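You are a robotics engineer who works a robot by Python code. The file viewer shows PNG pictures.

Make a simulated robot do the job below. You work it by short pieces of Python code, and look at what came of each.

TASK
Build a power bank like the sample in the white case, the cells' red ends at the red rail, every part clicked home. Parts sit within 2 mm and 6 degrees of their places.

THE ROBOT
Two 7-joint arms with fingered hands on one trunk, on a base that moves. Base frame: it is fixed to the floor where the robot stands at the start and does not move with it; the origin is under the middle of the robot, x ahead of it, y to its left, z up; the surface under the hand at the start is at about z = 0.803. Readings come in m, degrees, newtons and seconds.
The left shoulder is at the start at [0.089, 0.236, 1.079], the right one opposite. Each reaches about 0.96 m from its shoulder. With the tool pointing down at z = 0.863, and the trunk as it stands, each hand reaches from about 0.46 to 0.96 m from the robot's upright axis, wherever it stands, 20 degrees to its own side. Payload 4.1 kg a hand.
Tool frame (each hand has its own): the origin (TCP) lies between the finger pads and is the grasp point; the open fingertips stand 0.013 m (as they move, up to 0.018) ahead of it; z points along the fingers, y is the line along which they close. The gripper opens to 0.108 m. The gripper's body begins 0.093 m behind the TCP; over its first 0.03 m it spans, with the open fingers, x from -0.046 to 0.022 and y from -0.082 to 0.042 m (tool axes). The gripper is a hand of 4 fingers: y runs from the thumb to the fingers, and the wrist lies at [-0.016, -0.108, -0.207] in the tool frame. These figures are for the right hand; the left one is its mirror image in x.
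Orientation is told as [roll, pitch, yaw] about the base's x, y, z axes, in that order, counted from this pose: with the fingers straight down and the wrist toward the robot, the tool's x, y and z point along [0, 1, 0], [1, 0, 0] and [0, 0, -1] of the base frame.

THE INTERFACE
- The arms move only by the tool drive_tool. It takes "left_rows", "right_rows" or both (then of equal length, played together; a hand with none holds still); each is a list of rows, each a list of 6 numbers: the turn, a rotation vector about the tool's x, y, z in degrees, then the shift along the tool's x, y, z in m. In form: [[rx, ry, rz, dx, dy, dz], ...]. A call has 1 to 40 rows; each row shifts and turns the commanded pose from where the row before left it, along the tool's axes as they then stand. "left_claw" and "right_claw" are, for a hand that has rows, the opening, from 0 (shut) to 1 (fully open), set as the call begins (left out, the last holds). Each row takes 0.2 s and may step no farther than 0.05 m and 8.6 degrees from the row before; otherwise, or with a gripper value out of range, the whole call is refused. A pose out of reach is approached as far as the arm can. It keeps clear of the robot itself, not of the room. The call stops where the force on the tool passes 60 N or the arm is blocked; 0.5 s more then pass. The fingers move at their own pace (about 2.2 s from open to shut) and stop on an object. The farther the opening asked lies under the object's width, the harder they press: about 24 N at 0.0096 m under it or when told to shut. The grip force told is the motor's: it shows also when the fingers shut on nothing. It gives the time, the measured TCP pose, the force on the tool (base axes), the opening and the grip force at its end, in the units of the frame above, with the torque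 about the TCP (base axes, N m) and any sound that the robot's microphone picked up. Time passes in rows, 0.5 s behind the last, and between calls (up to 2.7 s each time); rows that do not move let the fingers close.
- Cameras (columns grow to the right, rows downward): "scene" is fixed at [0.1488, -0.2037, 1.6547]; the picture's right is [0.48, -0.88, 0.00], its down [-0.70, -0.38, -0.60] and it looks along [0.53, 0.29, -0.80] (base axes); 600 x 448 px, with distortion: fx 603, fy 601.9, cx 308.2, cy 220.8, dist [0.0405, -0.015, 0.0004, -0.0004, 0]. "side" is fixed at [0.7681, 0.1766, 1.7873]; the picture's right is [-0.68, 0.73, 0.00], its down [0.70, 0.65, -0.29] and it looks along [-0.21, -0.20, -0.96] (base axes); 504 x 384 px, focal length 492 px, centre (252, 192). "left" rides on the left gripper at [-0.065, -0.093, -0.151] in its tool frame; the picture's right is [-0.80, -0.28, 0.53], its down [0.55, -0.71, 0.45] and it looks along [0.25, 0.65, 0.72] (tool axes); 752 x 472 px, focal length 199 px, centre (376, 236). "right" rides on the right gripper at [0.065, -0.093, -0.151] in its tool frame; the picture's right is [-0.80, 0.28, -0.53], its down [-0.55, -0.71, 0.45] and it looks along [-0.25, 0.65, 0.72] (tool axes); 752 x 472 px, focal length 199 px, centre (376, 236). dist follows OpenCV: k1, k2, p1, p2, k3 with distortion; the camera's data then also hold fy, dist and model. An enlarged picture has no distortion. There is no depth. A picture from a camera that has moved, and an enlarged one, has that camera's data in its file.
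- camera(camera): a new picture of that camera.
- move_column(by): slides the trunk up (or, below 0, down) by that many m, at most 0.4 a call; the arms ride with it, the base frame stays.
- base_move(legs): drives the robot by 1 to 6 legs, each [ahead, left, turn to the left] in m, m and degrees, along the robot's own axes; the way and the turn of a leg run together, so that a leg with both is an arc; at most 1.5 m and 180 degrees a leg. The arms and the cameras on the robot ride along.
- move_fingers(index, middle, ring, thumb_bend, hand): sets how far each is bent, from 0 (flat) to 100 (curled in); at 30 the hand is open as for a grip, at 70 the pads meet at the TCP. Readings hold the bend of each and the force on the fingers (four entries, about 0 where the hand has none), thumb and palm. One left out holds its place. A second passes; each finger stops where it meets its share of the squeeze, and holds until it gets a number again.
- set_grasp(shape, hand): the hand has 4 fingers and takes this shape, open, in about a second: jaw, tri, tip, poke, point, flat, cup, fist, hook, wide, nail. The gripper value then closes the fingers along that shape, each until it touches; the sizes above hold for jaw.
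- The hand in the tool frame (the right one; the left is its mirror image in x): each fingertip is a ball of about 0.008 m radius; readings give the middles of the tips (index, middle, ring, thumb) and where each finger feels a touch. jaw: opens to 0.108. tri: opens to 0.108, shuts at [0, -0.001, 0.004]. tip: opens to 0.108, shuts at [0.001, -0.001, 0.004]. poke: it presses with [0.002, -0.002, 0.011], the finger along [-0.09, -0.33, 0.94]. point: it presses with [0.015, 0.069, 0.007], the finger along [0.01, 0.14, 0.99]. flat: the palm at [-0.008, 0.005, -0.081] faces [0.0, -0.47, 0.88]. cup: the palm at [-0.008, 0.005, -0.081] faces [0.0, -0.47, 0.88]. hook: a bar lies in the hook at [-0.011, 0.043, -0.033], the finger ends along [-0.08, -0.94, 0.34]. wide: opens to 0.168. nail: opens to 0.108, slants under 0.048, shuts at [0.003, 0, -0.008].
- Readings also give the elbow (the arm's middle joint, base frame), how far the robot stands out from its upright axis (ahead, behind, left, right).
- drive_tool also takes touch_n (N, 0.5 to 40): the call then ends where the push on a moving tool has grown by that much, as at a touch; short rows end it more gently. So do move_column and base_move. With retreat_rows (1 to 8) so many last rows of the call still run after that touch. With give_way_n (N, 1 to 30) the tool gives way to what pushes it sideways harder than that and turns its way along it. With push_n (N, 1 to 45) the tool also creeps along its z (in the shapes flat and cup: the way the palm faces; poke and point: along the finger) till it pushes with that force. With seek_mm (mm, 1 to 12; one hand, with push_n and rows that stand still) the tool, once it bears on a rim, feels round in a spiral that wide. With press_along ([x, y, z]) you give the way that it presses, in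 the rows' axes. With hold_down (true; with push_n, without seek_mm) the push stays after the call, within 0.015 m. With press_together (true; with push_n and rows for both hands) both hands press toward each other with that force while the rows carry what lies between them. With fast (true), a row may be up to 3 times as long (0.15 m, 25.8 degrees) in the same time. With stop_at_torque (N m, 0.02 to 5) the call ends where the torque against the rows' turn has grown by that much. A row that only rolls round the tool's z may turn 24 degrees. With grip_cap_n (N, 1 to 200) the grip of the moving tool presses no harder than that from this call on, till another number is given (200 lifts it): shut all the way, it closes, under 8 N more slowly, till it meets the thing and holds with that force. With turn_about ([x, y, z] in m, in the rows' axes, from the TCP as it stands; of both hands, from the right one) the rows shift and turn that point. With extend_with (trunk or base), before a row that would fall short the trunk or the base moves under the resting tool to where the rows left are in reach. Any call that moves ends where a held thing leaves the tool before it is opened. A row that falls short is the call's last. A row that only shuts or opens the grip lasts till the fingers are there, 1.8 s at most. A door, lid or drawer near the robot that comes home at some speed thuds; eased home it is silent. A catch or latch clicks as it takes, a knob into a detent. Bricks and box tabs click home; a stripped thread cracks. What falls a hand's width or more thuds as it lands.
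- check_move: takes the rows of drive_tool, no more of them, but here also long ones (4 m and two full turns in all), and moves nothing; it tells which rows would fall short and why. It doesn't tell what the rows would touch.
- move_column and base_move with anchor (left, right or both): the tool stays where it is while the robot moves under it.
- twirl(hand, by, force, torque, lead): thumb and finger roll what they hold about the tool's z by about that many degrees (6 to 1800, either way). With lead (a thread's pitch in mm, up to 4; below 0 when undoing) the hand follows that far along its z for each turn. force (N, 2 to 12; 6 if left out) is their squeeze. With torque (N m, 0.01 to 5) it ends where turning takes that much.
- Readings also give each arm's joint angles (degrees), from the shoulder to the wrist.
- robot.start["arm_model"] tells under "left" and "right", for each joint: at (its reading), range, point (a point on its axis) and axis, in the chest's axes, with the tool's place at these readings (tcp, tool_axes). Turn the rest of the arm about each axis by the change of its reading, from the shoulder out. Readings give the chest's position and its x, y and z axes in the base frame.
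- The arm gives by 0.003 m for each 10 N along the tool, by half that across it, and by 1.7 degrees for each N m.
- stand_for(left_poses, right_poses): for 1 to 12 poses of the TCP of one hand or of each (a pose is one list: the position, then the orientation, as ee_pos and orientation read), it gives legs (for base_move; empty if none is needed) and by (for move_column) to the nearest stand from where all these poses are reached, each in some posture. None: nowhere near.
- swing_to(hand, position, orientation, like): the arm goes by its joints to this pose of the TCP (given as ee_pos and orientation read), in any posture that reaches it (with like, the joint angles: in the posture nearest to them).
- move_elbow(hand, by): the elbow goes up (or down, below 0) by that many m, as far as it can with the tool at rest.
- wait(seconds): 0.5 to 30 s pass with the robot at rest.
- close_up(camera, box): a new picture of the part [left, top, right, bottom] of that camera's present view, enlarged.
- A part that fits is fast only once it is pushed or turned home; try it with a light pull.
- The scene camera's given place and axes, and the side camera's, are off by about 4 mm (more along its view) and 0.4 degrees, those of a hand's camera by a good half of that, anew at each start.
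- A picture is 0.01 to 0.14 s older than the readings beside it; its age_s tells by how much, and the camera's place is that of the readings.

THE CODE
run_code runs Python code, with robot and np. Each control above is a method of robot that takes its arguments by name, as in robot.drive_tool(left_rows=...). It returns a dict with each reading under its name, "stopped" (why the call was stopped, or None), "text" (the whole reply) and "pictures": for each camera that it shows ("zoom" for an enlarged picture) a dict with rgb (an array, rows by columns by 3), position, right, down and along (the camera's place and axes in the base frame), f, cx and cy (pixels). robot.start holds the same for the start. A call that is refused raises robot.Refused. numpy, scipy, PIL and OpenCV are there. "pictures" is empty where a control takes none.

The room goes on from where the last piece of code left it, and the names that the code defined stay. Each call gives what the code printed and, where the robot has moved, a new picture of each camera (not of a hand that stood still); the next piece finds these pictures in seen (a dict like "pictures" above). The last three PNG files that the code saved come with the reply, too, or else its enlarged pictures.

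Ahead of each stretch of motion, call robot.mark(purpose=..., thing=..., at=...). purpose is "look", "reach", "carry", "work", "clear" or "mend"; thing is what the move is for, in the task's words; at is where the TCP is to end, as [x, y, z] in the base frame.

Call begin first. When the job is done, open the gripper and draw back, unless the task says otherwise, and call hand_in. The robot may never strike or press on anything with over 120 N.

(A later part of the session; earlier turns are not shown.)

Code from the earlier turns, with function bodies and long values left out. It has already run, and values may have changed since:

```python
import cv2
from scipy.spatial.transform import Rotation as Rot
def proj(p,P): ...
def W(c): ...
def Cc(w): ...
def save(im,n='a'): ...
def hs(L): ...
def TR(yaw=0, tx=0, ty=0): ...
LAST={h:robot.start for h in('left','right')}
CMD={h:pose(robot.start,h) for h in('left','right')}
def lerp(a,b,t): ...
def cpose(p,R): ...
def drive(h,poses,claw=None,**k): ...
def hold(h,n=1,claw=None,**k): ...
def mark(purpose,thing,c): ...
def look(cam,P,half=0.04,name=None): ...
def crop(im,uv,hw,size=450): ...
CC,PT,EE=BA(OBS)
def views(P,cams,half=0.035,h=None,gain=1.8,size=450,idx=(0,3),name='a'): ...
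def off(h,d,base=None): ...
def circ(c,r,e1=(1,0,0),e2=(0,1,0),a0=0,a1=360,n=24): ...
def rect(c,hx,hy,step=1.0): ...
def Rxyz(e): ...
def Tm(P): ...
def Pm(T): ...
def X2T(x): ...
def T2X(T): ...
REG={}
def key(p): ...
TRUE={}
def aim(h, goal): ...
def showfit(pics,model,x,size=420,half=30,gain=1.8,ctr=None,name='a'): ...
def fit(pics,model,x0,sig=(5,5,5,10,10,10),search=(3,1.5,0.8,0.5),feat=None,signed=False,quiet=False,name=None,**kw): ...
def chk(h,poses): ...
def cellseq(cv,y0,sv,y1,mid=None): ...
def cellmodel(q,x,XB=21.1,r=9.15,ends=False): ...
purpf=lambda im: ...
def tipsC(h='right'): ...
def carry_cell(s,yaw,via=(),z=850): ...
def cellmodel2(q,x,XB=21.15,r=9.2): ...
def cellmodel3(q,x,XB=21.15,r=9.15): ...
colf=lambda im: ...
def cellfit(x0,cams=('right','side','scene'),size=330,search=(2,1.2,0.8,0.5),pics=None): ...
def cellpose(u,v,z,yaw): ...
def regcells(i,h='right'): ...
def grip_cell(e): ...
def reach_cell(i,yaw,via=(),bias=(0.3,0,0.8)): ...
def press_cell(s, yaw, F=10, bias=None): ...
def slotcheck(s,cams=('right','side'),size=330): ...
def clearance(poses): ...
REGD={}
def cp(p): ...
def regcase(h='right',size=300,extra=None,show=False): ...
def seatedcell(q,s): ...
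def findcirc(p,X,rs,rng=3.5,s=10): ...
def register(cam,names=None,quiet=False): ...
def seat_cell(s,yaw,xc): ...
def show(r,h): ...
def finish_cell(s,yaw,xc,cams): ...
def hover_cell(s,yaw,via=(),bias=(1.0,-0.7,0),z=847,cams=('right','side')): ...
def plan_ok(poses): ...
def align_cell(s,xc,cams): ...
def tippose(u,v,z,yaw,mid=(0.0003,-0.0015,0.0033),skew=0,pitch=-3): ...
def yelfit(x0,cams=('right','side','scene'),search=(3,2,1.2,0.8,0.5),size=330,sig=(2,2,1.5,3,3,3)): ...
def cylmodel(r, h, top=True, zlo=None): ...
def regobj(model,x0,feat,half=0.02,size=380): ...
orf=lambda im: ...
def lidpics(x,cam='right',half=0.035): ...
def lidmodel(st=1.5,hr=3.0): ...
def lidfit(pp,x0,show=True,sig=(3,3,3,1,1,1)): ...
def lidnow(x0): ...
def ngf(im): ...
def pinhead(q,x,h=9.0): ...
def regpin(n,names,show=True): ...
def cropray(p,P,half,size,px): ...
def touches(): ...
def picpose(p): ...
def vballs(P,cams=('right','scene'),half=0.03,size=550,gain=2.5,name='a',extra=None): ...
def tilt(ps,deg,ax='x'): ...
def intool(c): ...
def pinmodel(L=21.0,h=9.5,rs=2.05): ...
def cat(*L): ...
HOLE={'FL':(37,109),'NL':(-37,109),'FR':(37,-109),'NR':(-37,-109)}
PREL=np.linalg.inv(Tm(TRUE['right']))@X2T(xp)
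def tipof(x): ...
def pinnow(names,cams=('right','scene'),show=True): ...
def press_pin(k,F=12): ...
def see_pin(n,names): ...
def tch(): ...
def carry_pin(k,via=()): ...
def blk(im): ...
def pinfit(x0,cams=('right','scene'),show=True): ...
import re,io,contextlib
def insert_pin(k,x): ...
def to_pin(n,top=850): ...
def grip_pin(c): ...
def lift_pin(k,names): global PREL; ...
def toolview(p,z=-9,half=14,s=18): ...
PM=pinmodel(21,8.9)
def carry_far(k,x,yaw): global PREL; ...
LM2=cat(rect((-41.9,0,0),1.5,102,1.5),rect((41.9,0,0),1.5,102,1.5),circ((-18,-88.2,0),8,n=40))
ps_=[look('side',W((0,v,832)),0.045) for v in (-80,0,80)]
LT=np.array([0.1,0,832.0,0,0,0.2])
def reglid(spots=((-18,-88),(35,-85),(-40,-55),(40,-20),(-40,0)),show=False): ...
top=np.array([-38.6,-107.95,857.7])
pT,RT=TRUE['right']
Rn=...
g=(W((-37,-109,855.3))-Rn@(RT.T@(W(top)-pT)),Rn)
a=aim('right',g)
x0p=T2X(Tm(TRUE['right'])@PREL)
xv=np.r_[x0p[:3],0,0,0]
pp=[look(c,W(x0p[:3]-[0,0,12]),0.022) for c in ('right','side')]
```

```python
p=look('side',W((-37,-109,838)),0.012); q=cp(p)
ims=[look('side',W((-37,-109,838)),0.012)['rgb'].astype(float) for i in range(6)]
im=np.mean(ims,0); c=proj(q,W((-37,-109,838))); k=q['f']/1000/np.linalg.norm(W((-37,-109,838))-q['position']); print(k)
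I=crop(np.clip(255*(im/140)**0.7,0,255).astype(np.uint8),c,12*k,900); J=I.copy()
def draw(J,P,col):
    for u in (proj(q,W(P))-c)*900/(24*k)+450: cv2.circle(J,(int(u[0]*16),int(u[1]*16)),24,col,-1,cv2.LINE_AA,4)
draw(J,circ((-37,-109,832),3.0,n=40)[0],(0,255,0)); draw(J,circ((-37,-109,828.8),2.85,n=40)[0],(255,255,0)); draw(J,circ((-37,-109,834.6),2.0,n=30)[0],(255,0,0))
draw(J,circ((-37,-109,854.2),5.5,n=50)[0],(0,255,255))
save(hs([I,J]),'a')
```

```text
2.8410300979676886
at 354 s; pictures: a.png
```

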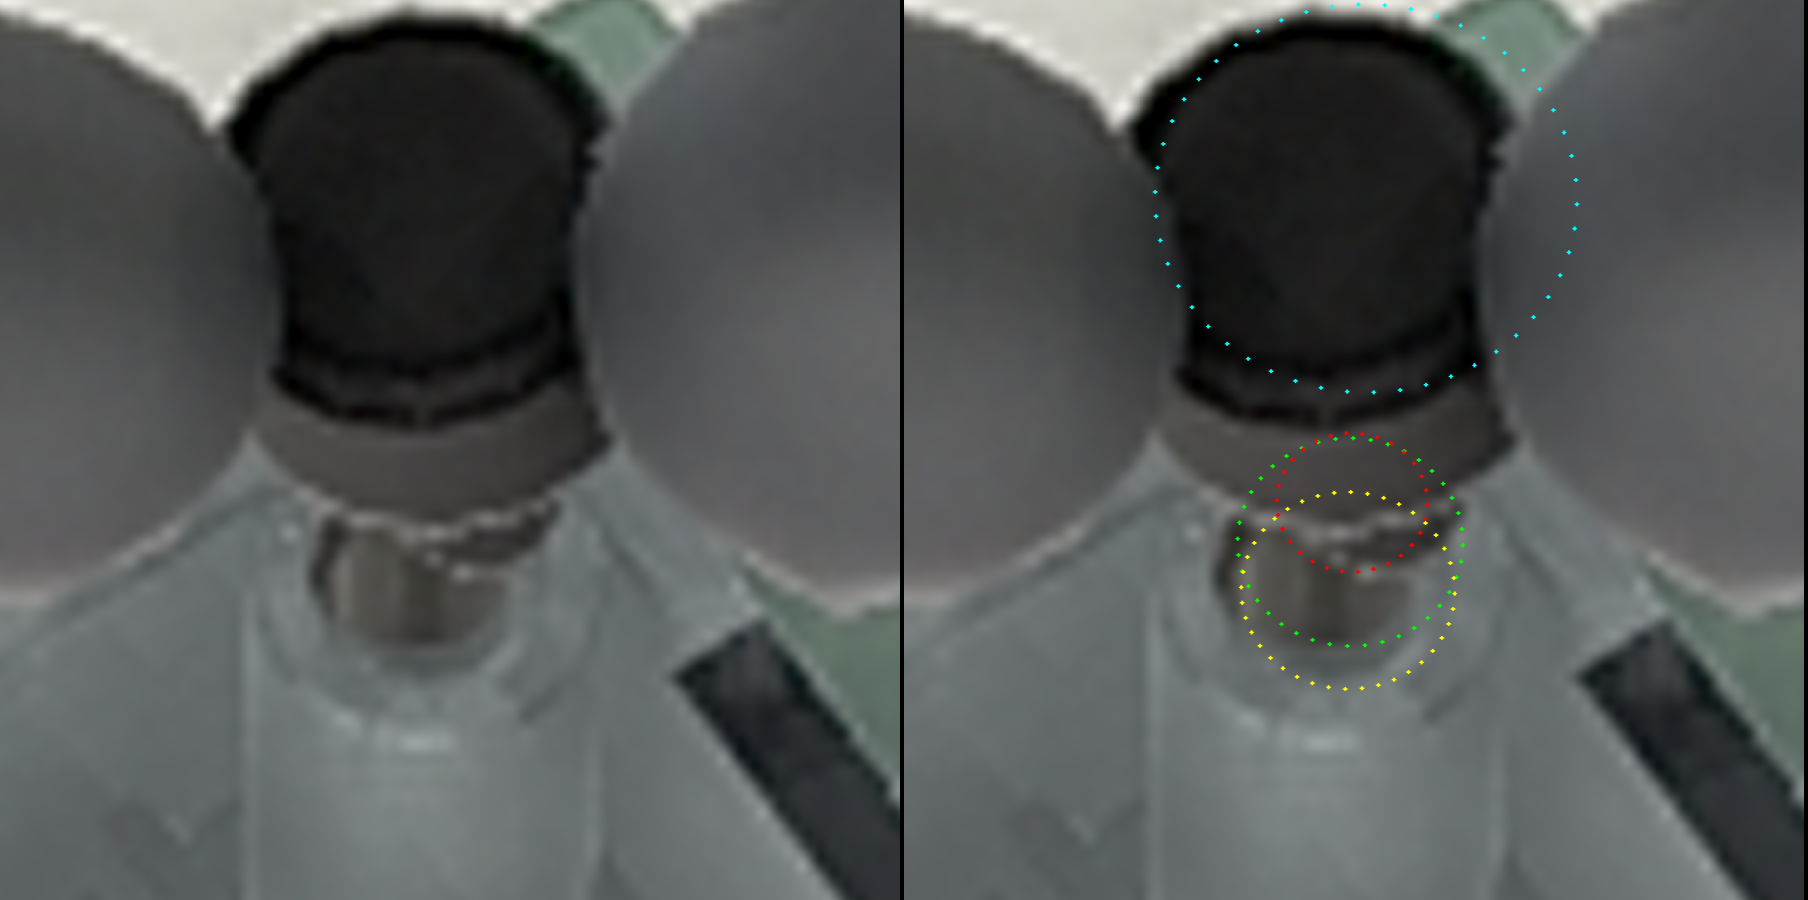

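```python
def sidecheck(k,ztip):
    hu,hv=HOLE[k]; C=W((hu,hv,838)); p=look('side',C,0.012); q=cp(p)
    im=np.mean([look('side',C,0.012)['rgb'].astype(float) for i in range(5)],0); c=proj(q,C); kk=q['f']/1000/np.linalg.norm(C-q['position'])
    I=crop(np.clip(255*(im/140)**0.7,0,255).astype(np.uint8),c,13*kk,780); J=I.copy()
    def draw(P,col):
        for u in (proj(q,W(P))-c)*780/(26*kk)+390: cv2.circle(J,(int(u[0]*16),int(u[1]*16)),22,col,-1,cv2.LINE_AA,4)
    draw(circ((hu,hv,832),3.0,n=40)[0],(0,255,0)); draw(circ((hu,hv,828.8),4.6,n=40)[0],(255,255,0)); draw(circ((hu,hv,ztip),2.0,n=30)[0],(255,0,0)); draw(circ((hu,hv,ztip+19.6),5.5,n=50)[0],(0,255,255))
    save(hs([I,J]),'a')
pC,RCm=CMD['right']; tp=np.array([0.3,-3.4,11.6])/1000
Rn=RCm@Rot.from_euler('x',-4,degrees=True).as_matrix()
yh=RCm[:,1].copy(); yh[2]=0; yh/=np.linalg.norm(yh)
a=(pC+RCm@tp+0.0014*yh+np.array([0,0,-0.0006])-Rn@tp,Rn)
r=drive('right',[lerp(CMD['right'],a,t) for t in (0.5,1)])
print(tch()); reglid(); x0p=T2X(Tm(TRUE['right'])@PREL); print(np.round(x0p,2))
sidecheck('NR',x0p[2]-20)
```

```text
t=355.1 [ -33.2 -110.1  844.4] [-34.6  -4.   -6.7] err [ 0.4 -0.6 -2.1] F [ 0.6  0.4 -0.3] w 0.0071 g 3.1 [2.9, 0.1, 0.1, 0.1, 2.9] |  []
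[[ 2.3  5.2 -6.2]
 [ 0.4 -6.1 -8.2]]
fit [  0.84  -0.49 832.53   0.03   0.27   0.4 ] ['right 132/0.04', 'right 111/0.06', 'right 158/0.03', 'right 131/0.05', 'right 105/0.02']
true (array([ -34.8, -110.9,  845.3]), array([-34.7,  -4.1,  -6.8]))
[ -36.4  -109.68  853.23    6.15   -3.95  -35.04]
at 355 s; pictures: scene, right, side, a.png
```

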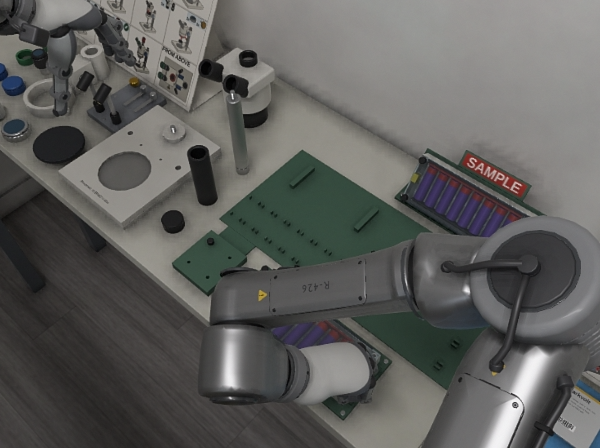

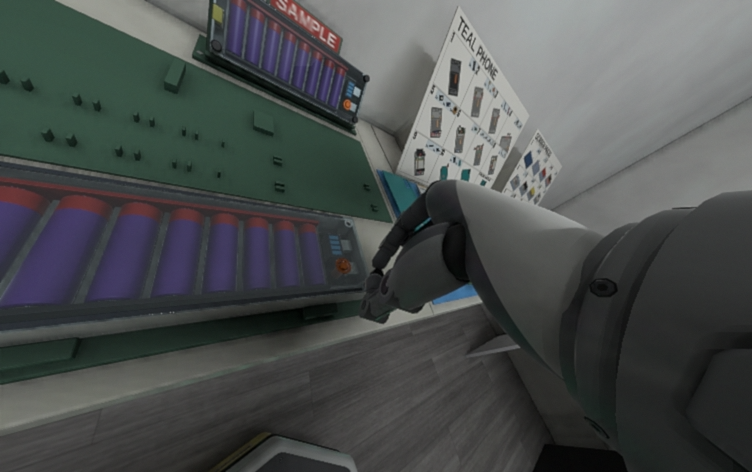

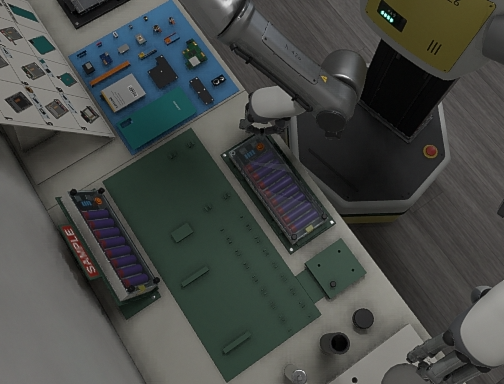

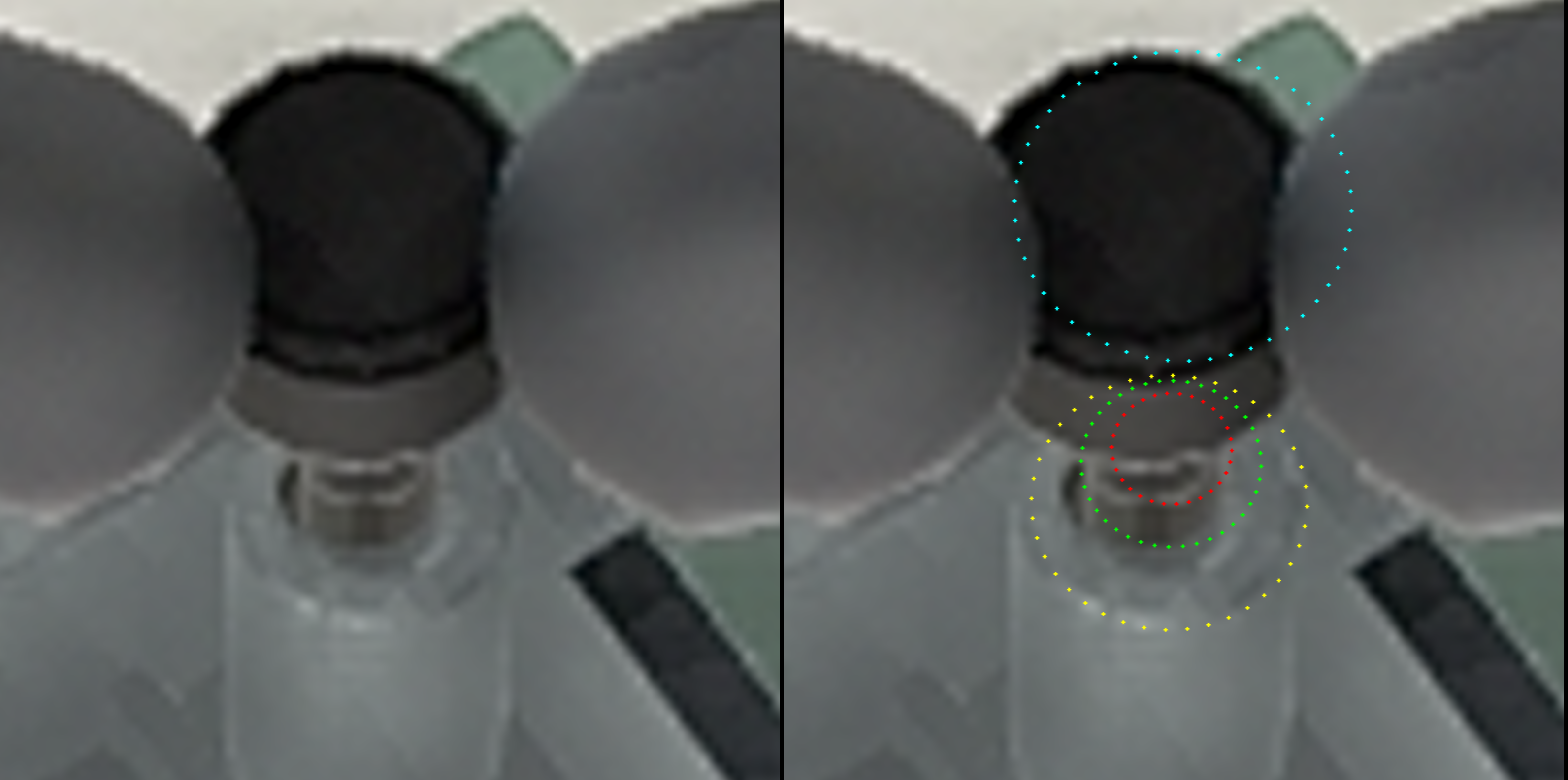

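```python
mark('work','pin',Cc(CMD['right'][0])-[0,0,11.5])
r=drive('right',[off('right',(0,0,-z)) for z in (0.8,2,3.5,5.3,7.3,9,10.5,11.5)],touch_n=2.5)
print(tch(),'snap' in r['text']); reglid(); x0p=T2X(Tm(TRUE['right'])@PREL); print(np.round(x0p,2))
sidecheck('NR',x0p[2]-20)
```

```text
t=357.0 [ -33.3 -109.7  835. ] [-34.6  -4.1  -6.6] err [ 0.3 -0.1  0. ] F [-0.9 -0.4  0.3] w 0.0073 g 3.1 [2.4, 0.0, 0.0, 0.1, 2.9] |  []
[[ 2.1  5.6 -6.3]
 [-0.2 -6.4 -7.2]] False
fit [  1.51  -1.53 832.22  -0.37  -0.08   0.31] ['right 126/0.05', 'right 99/0.08', 'right 152/0.04', 'right 120/0.09', 'right 106/0.03']
true (array([ -34.6, -111. ,  835.1]), array([-34.7,  -3.7,  -6.5]))
[ -36.16 -109.78  843.02    6.3    -3.46  -34.96]
at 357 s; pictures: scene, right, side, a.png
```

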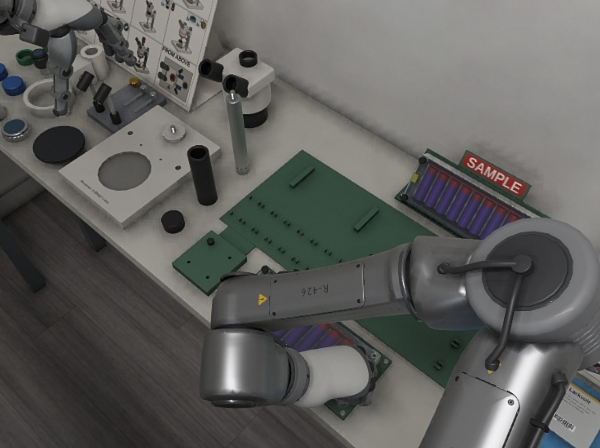

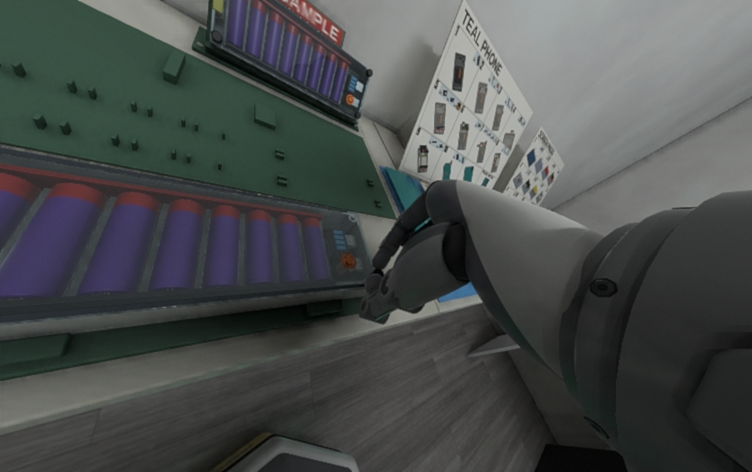

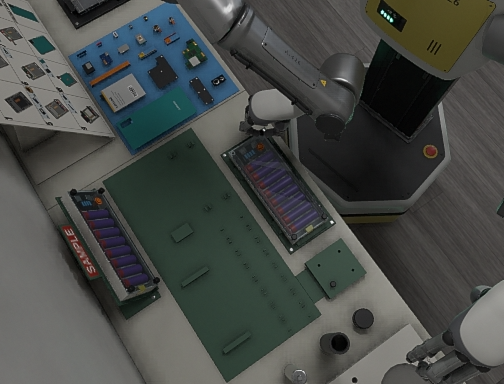

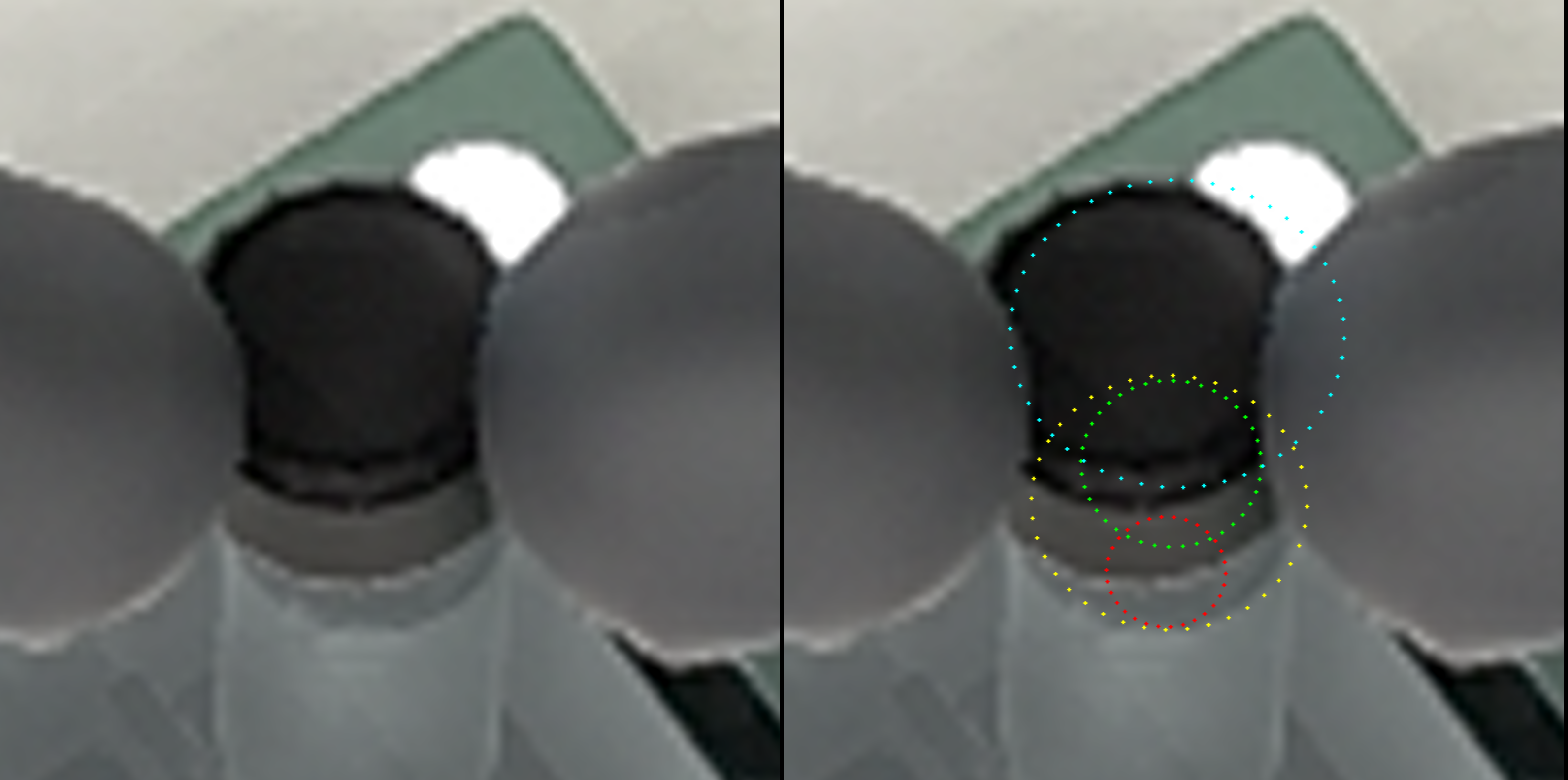

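```python
def press_pin(k,yaw,F=12):
    hu,hv=HOLE[k]; R=TR(yaw)@Rot.from_euler('x',-2,degrees=True).as_matrix()
    g=(W((hu,hv,846.8))-R[:,0]*0.003-R[:,1]*0.0007,R); a=aim('right',g); C0=CMD['right']
    mark('work','pin',Cc(g[0])-[0,0,5.5])
    dz=(a[0]-C0[0])[2]*1000
    r=drive('right',[off('right',(0,0,0.3)),off('right',(0,0,3)),off('right',(0,0,dz*0.35),lerp(C0,a,0.35)),a],claw=0.16,grip_cap_n=10)
    r=drive('right',[CMD['right'],off('right',(0,0,-0.3))]+[off('right',(0,0,-z)) for z in np.arange(1.2,12,1.2)],claw=0.02,touch_n=F)
    print(touches()); return 'snap' in r['text']
print(press_pin('NR',-35))
reglid()
o2=views(W((-37,-109,838)),('right','side'),0.025,gain=2.0,size=450)
```

```text
t=359.0 [ -36.5 -110.8  846.2] [-34.6  -1.5  -1.8] err [ 1.9 -1.1 -0.4] F [ 0.1 -0.4  0.3] w 0.016 g 0.1 [0.0, 0.0, 0.1, 0.0, 0.0] |  []
t=362.9 [ -37.5 -111.6  841.8] [-34.7  -1.5  -1.9] err [ 0.8 -2.   7.2] F [ 0.2 -0.8  5.6] w 0.001 g 0.1 [6.1, 0.0, 0.0, 0.0, 0.1] | stopped in row 12 (right hand): the force on the tool changed by as much as was asked; the ['heard: snap']
['right_touch: [[0.0045, 0.0047, 0.0011], -, -, -]']
True
fit [  1.28   0.17 832.96   0.03   0.29   0.45] ['right 132/0.03', 'right 109/0.05', 'right 158/0.03', 'right 127/0.03', 'right 101/0.03']
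true (array([ -38.7, -111.5,  840.6]), array([-35. ,  -1.5,  -2. ]))
at 363 s; pictures: scene, right, side, a.png
```

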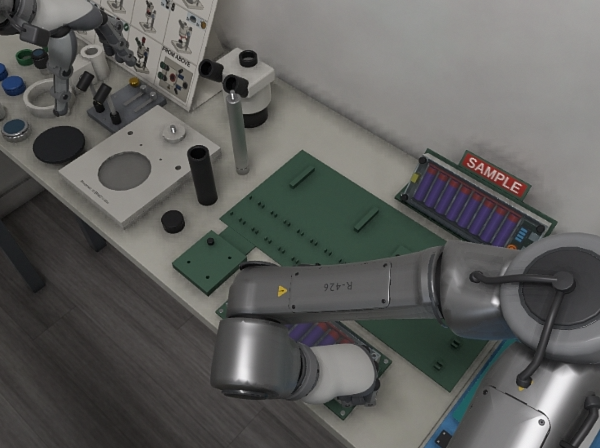

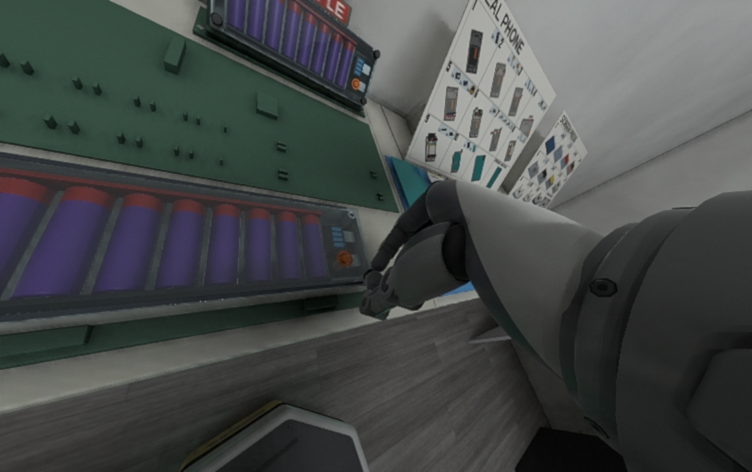

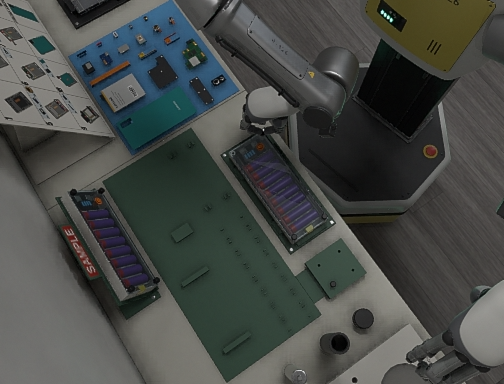

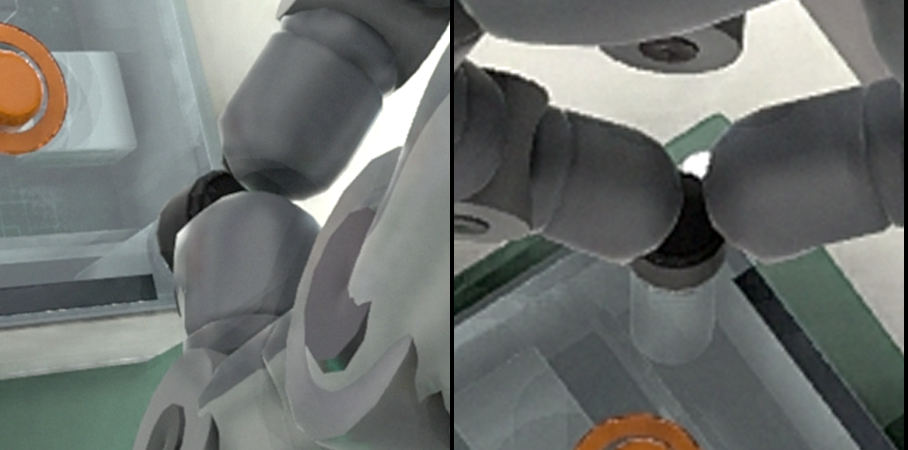

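```python
to_pin('s3',top=856)
c=see_pin('s3',['dNL','h0','h1','h2','dNR','kNL'])
```

```text
[140.  65.]
t=367.6 [ 26.  225.7 818.4] [ 0.4 -0.1 -1.9] err [-1.1  1.8 -1.6] F [0.7 0.8 0.1] w 0.0205 g 0.1 [0.0, 0.0, 0.0, 0.0, 0.0] |  []
reg dNL h1 h2 drop [] rms 0.05 true [ 25.9 225.  818.1] [ 0.4 -0.2 -1.7] true-read [-0.05 -0.69 -0.34] pic-read [ 1.32 -1.07 -0.09]
fit [ 24.64 225.58 823.47   0.    -0.     0.  ] ['right 39/0.09']
circ [ 24.81 225.47 823.47] 0.675 in tool [ 0.55 -1.12 -5.41] [ 0.44 -0.96 -5.41]
at 368 s; pictures: scene, right, side, a.png
```

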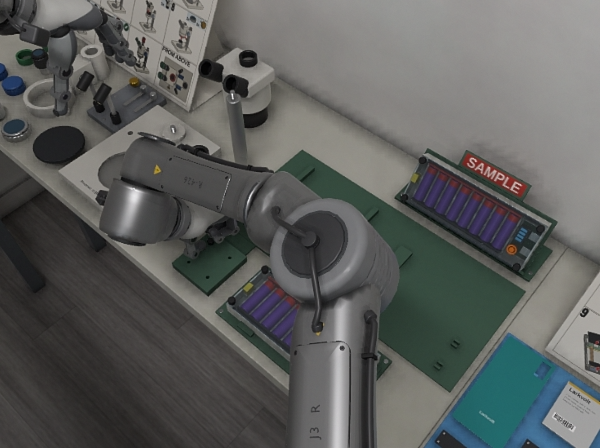

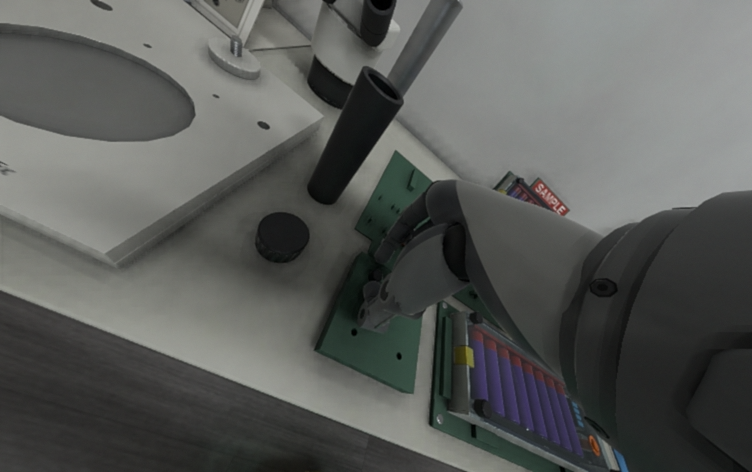

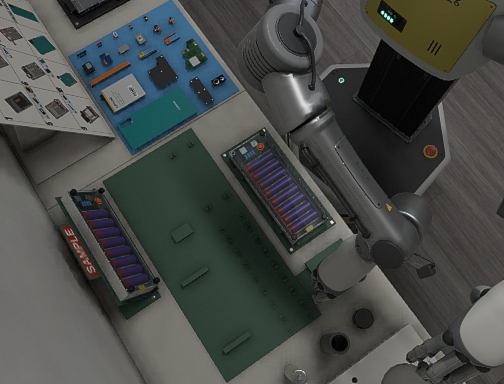

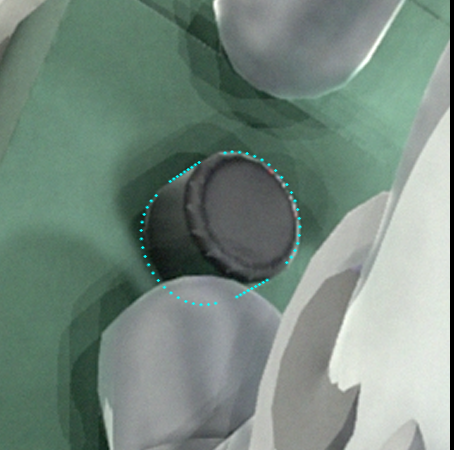

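```python
e=intool(c); a=off('right',(e[1]+0.2,e[0]-2.5,-2.6))
r=drive('right',[lerp(CMD['right'],a,0.6),a])
register('right',names=['dNL','h0','h1','h2','dNR'],quiet=True)
p=look('right',PT['s3'],0.02); x=fit([p],pinhead,np.r_[Cc(PT['s3']),0,0,0],sig=(2,2,0.01,.01,.01,0.01),search=(2,1.5,1,0.6),feat=ngf,signed=True); e=intool(x[:3]); print(e)
a=off('right',(np.clip(e[1]+0.4,-1,1),np.clip(e[0]-2.4,-1,1),0))
r=drive('right',[a,a],push_n=4); print(touches())
r=hold('right',4,claw=0.0,grip_cap_n=5,push_n=4)
print(touches()); print(np.round(np.array(LAST['right']['right_fingertips'])[[0,3]]*1000,1).tolist())
register('right',names=['dNL','h0','h1','h2','dNR']); print(tipsC(),intool(x[:3]))
o2=views(PT['s3'],('right','scene'),0.025,gain=2.5,size=450)
```

```text
t=368.3 [ 25.7 223.  815.4] [ 0.4 -0.1 -1.9] err [-0.5  1.  -2. ] F [-0.2  1.3  0.1] w 0.0205 g 0.0 [0.0, 0.1, 0.0, 0.0, 0.0] |  []
fit [ 24.43 225.41 823.47   0.    -0.    -0.  ] ['right 38/0.10']
[ 2.22 -0.97 -8.03]
t=369.0 [ 26.1 223.1 814.4] [ 0.4 -0.1 -1.9] err [ 0.5  1.3 -3. ] F [-0.2 -1.5  5. ] w 0.0212 g 0.1 [2.2, 0.0, 0.0, 0.0, 2.7] |  []
['right_touch: [[0.0057, 0.0159, 0.0017], -, -, [0.0049, -0.0153, 0.0004]]']
t=370.3 [ 26.  223.9 814.5] [ 0.4 -0.1 -1.9] err [-0.1  0.8  0.1] F [ 1.2 -0.1  1.4] w 0.0095 g 5.6 [5.8, 0.0, 0.0, 0.0, 3.9] |  []
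['right_touch: [[0.0031, 0.0069, -0.0049], -, -, [0.0012, -0.0058, -0.0083]]']
[[2.8, 11.9, -8.1], [2.6, -11.2, -10.2]]
reg dNL h1 h2 drop [] rms 0.05 true [ 24.9 223.1 813.7] [ 0.3 -0.1 -1.8] true-read [-1.13 -0.73 -0.86] pic-read [-0.65 -2.05 -0.61]
[[ 36.5 226.  822.1]
 [ 13.3 225.7 823.5]] [ 2.25 -0.12 -9.8 ]
at 370 s; pictures: scene, right, side, a.png
```

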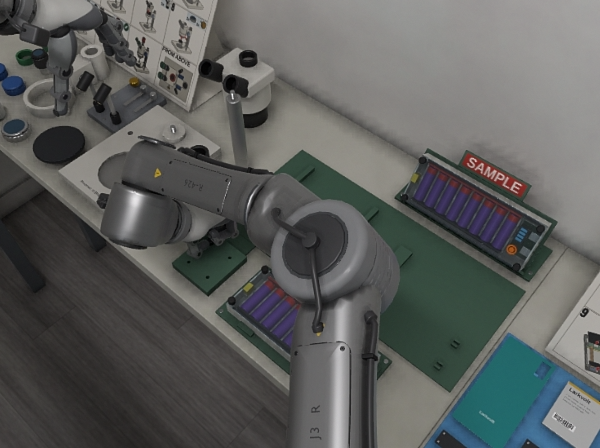

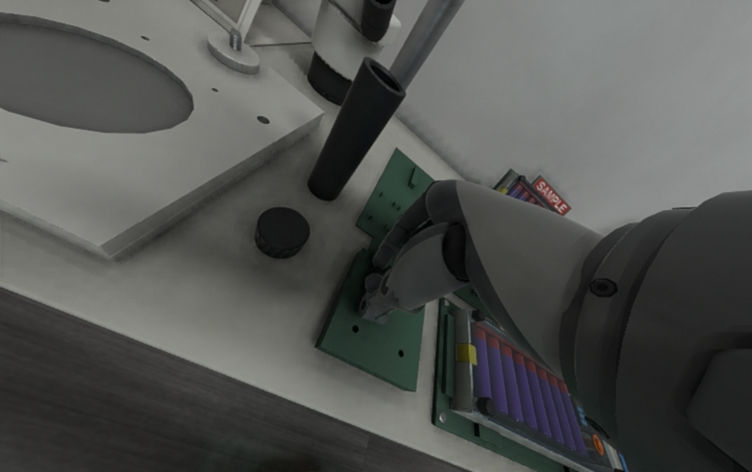

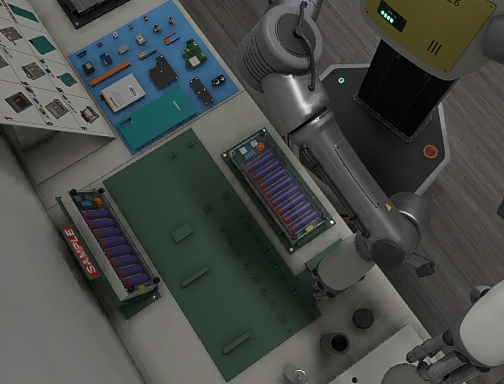

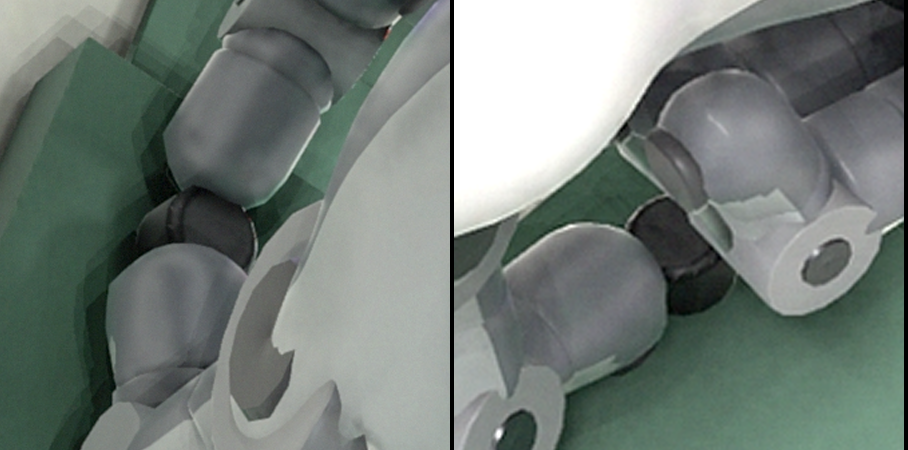

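```python
PM=pinmodel(20.5,8.9)
def tipof(x): return x[:3]+Rxyz(x[3:])@[0,0,-20.5]
mark('carry','pin',(35,-111,833))
r=drive('right',[off('right',(0,0,z)) for z in (2,5.5,10,15,20)])
print(tch(), LAST['right']['right_finger forces'])
register('right',names=['dNL','h0','h1','h2','h3','dNR'])
x0=np.r_[Cc(TRUE['right'][0]+TRUE['right'][1]@[0.0022,-0.0005,-0.009]),0,0,0]
pp=[look(c,W(x0[:3]-[0,0,12]),0.022) for c in ('right','scene')]
for dd in ((0,0),(3,3),(-3,-3),(3,-3),(-3,3)):
    x=fit(pp,PM,x0+[0,0,0,*dd,0],sig=(0.7,0.7,0.7,5,5,0.01),search=(1.2,0.8,0.5,0.4),feat=ngf,signed=True); print(np.round(tipof(x),2),intool(x[:3]),intool(tipof(x)))
x=fit(pp,PM,x0,sig=(0.7,0.7,0.7,5,5,0.01),search=(1.2,0.8,0.5,0.4),feat=ngf,signed=True)
showfit(pp,PM,x,600,15,gain=3,ctr=[x[:3]-[0,0,11]]*2,name='a')
```

```text
t=371.8 [ 24.2 222.7 832.1] [ 0.5 -0.1 -1.9] err [-1.8 -1.2 -2.4] F [ 0.   0.7 -0.1] w 0.0076 g 2.6 [3.1, 0.0, 0.0, 0.1, 3.0] |  []
[[ 2.1  6.5 -6.5]
 [ 1.2 -6.  -6.8]] [3.1, 0.0, 0.0, 0.1, 3.0, 0.0]
reg h1 h2 h3 drop [] rms 0.05 true [ 24.8 221.9 831.8] [ 0.3 -0.1 -1.8] true-read [ 0.61 -0.71 -0.3 ] pic-read [ 2.22 -0.47  0.97]
fit [ 24.53 224.04 840.35  -0.02   0.42  -0.  ] ['right 41/0.07', 'scene 21/0.16']
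[ 24.38 224.03 819.85] [ 2.08 -0.02 -8.51] [ 2.13 -0.8  11.97]
fit [ 24.55 224.04 840.31  -0.05   0.5   -0.  ] ['right 42/0.06', 'scene 20/0.15']
[ 24.37 224.02 819.81] [ 2.08 -0.   -8.47] [ 2.11 -0.82 12.01]
fit [ 24.55 224.03 840.31  -0.01   0.49  -0.  ] ['right 42/0.07', 'scene 20/0.16']
[ 24.37 224.03 819.81] [ 2.08 -0.01 -8.48] [ 2.12 -0.82 12.01]
fit [ 24.55 224.04 840.29  -0.05   0.5   -0.  ] ['right 42/0.06', 'scene 20/0.15']
[ 24.37 224.02 819.79] [ 2.08 -0.   -8.45] [ 2.11 -0.82 12.03]
fit [ 24.54 224.03 840.32   0.01   0.49  -0.  ] ['right 42/0.07', 'scene 21/0.15']
[ 24.36 224.03 819.82] [ 2.07 -0.01 -8.48] [ 2.13 -0.82 12.  ]
fit [ 24.53 224.04 840.35  -0.02   0.42  -0.  ] ['right 41/0.07', 'scene 21/0.16']
at 372 s; pictures: scene, right, side, a.png
```

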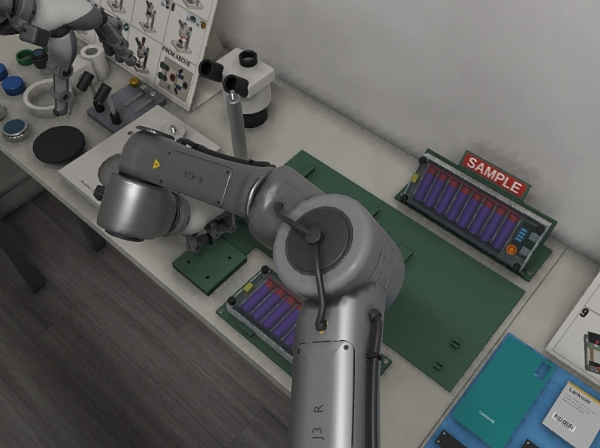

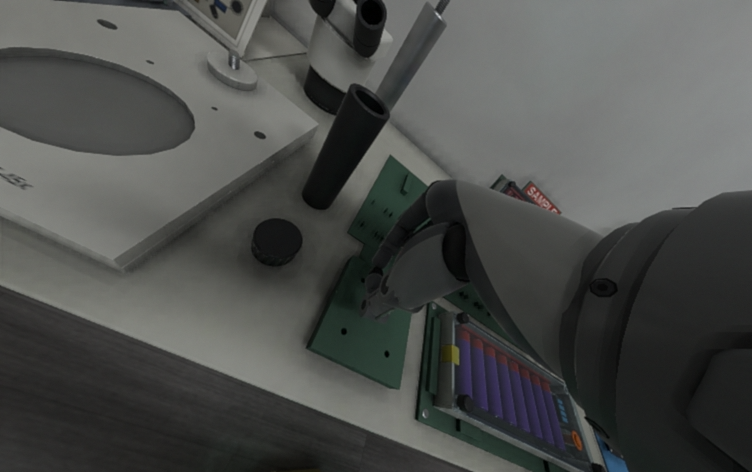

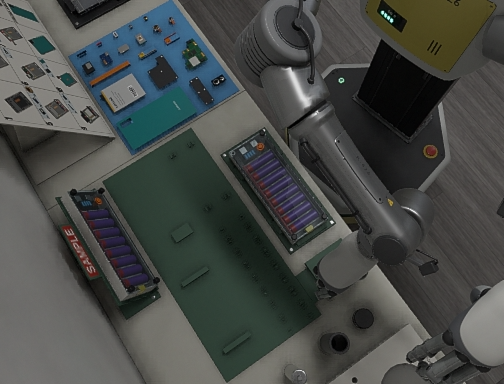

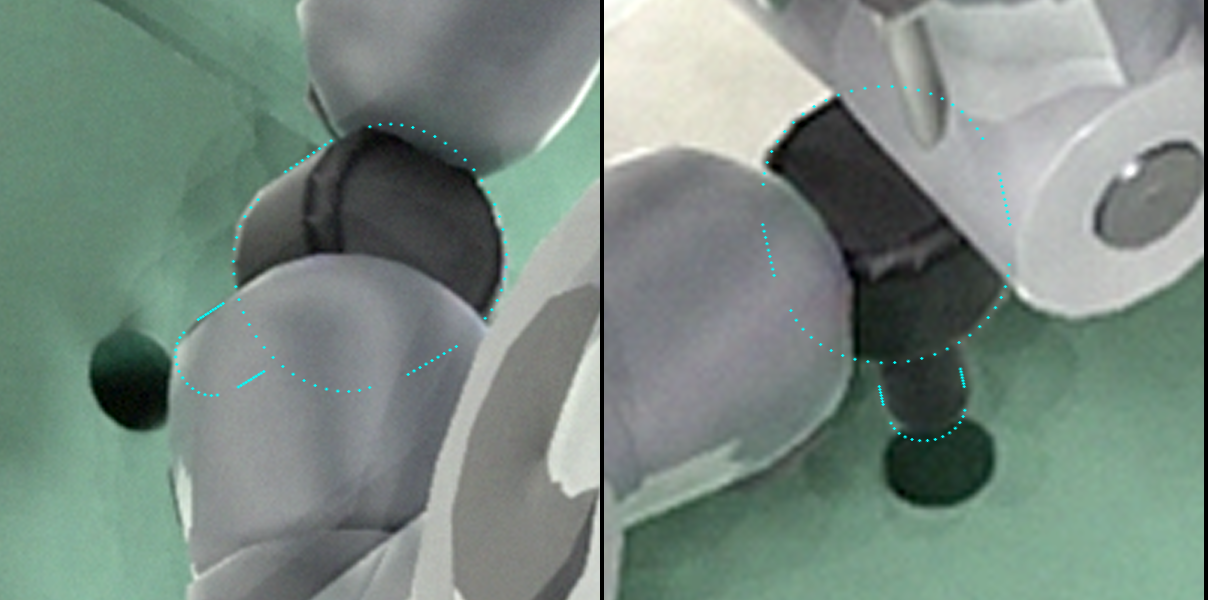

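```python
if carry_far('FR',x,-28):
    reglid(spots=((-18,-88),(40,-60),(-40,-70),(40,0),(-40,-10)),show=True)
    x0p=T2X(Tm(TRUE['right'])@PREL); print(np.round(x0p,2),np.round(tipof(x0p),2))
    sidecheck('FR',x0p[2]-20.3)
```

```text
(array([  38.2, -109.8,  850.5]), array([-27.6,  -1.1,  -2. ]))
16 [141.  66.]
every row is in reach
t=375.3 [  38.9 -110.3  848. ] [-27.6  -1.   -1.6] err [ 0.7 -0.5 -2.5] F [-0.2  0.7 -0.3] w 0.0073 g 3.1 [3.0, 0.0, 0.1, 0.0, 2.9] |  []
[[ 1.5  5.7 -7.6]
 [ 0.6 -6.3 -7. ]]
fit [  1.73  -0.41 831.25   0.18  -0.07   0.58] ['right 73/0.05', 'right 116/0.09', 'right 117/0.14', 'right 101/0.03', 'right 105/0.11']
true (array([  37.2, -111.8,  849.7]), array([-28.2,  -1.2,  -1.7]))
[  37.91 -109.76  858.22   -0.12    0.19  -28.47] [  37.83 -109.77  837.72]
at 375 s; pictures: scene, right, side, b.png, a.png
```

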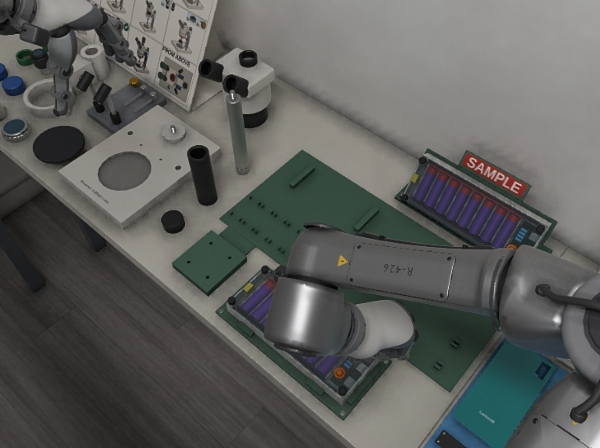

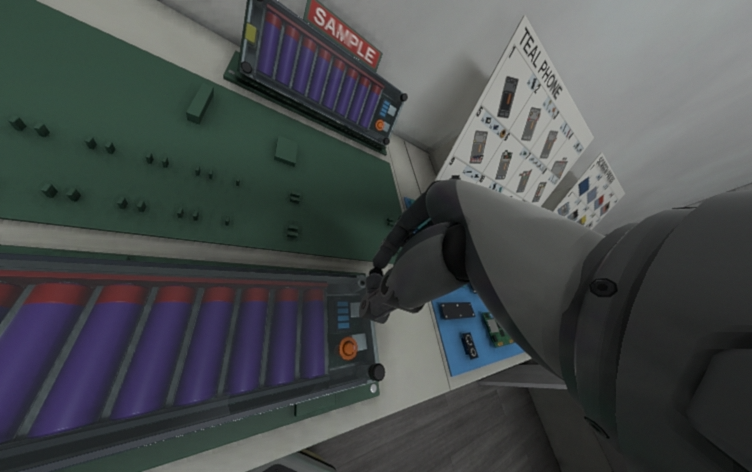

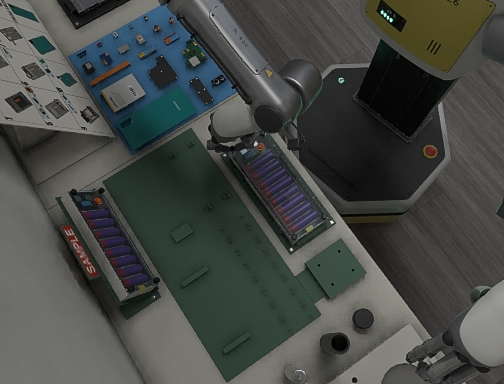

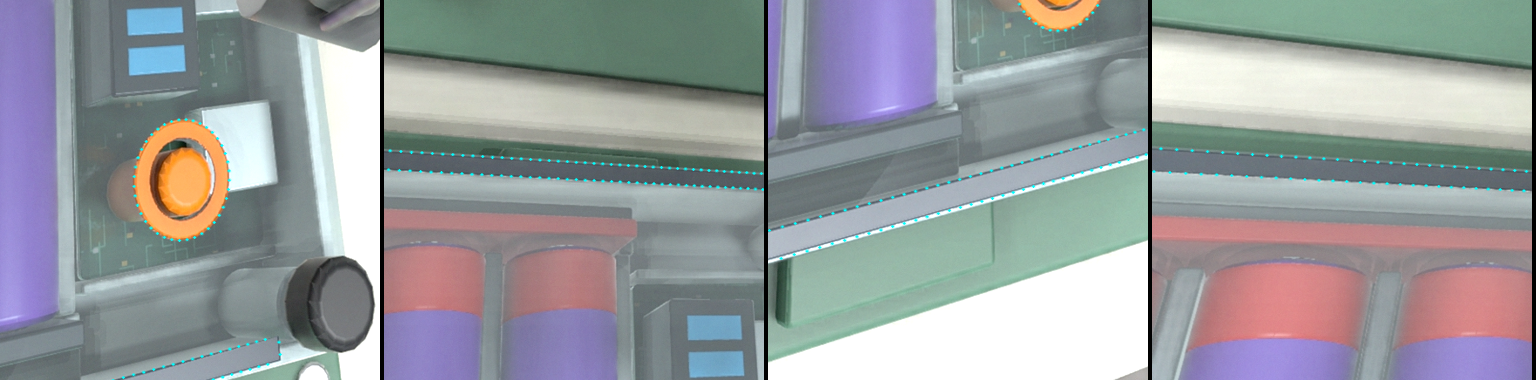

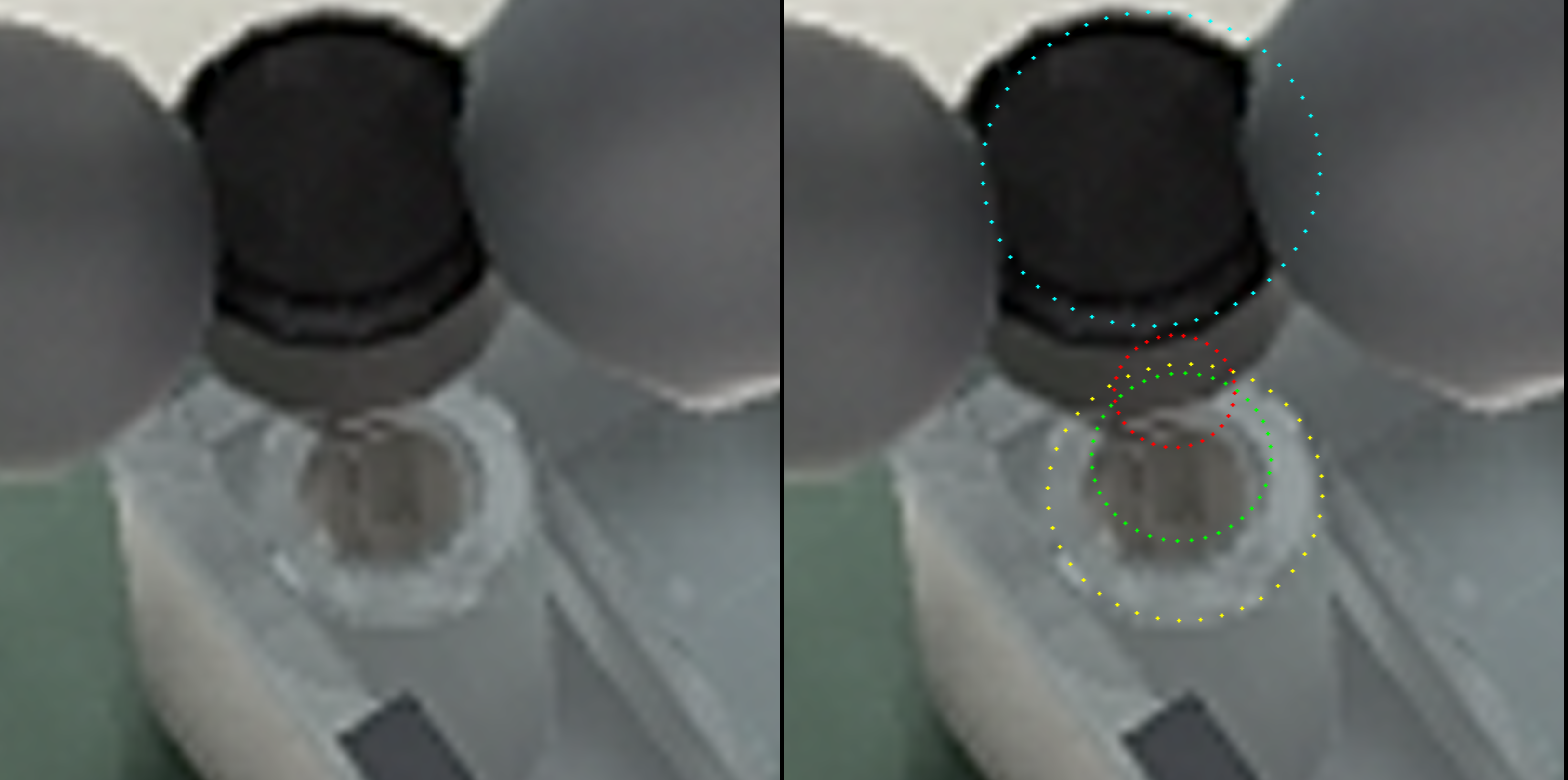

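```python
a=off('right',(-0.9,0.9,-4.2))
r=drive('right',[lerp(CMD['right'],a,t) for t in (0.55,1)])
reglid(spots=((-18,-88),(40,-60),(-40,-70),(40,0),(-40,-10)))
x0p=T2X(Tm(TRUE['right'])@PREL); print(np.round(x0p,2),np.round(tipof(x0p),2))
sidecheck('FR',x0p[2]-20.3)
```

```text
t=376.1 [  37.2 -109.4  844.5] [-27.8  -1.1  -1.8] err [-0.1 -0.4 -1.8] F [-0.4 -0.6  0.5] w 0.0073 g 2.5 [3.0, 0.1, 0.0, 0.1, 2.9] |  []
fit [ -0.01   0.36 833.07   0.25   0.15   0.59] ['right 71/0.04', 'right 116/0.07', 'right 117/0.13', 'right 105/0.03', 'right 102/0.13']
true (array([  35.8, -110.7,  844.8]), array([-28.2,  -1.2,  -1.8]))
[  36.46 -108.67  853.26   -0.11   -0.01  -28.49] [  36.44 -108.71  832.76]
at 376 s; pictures: scene, right, side, a.png
```

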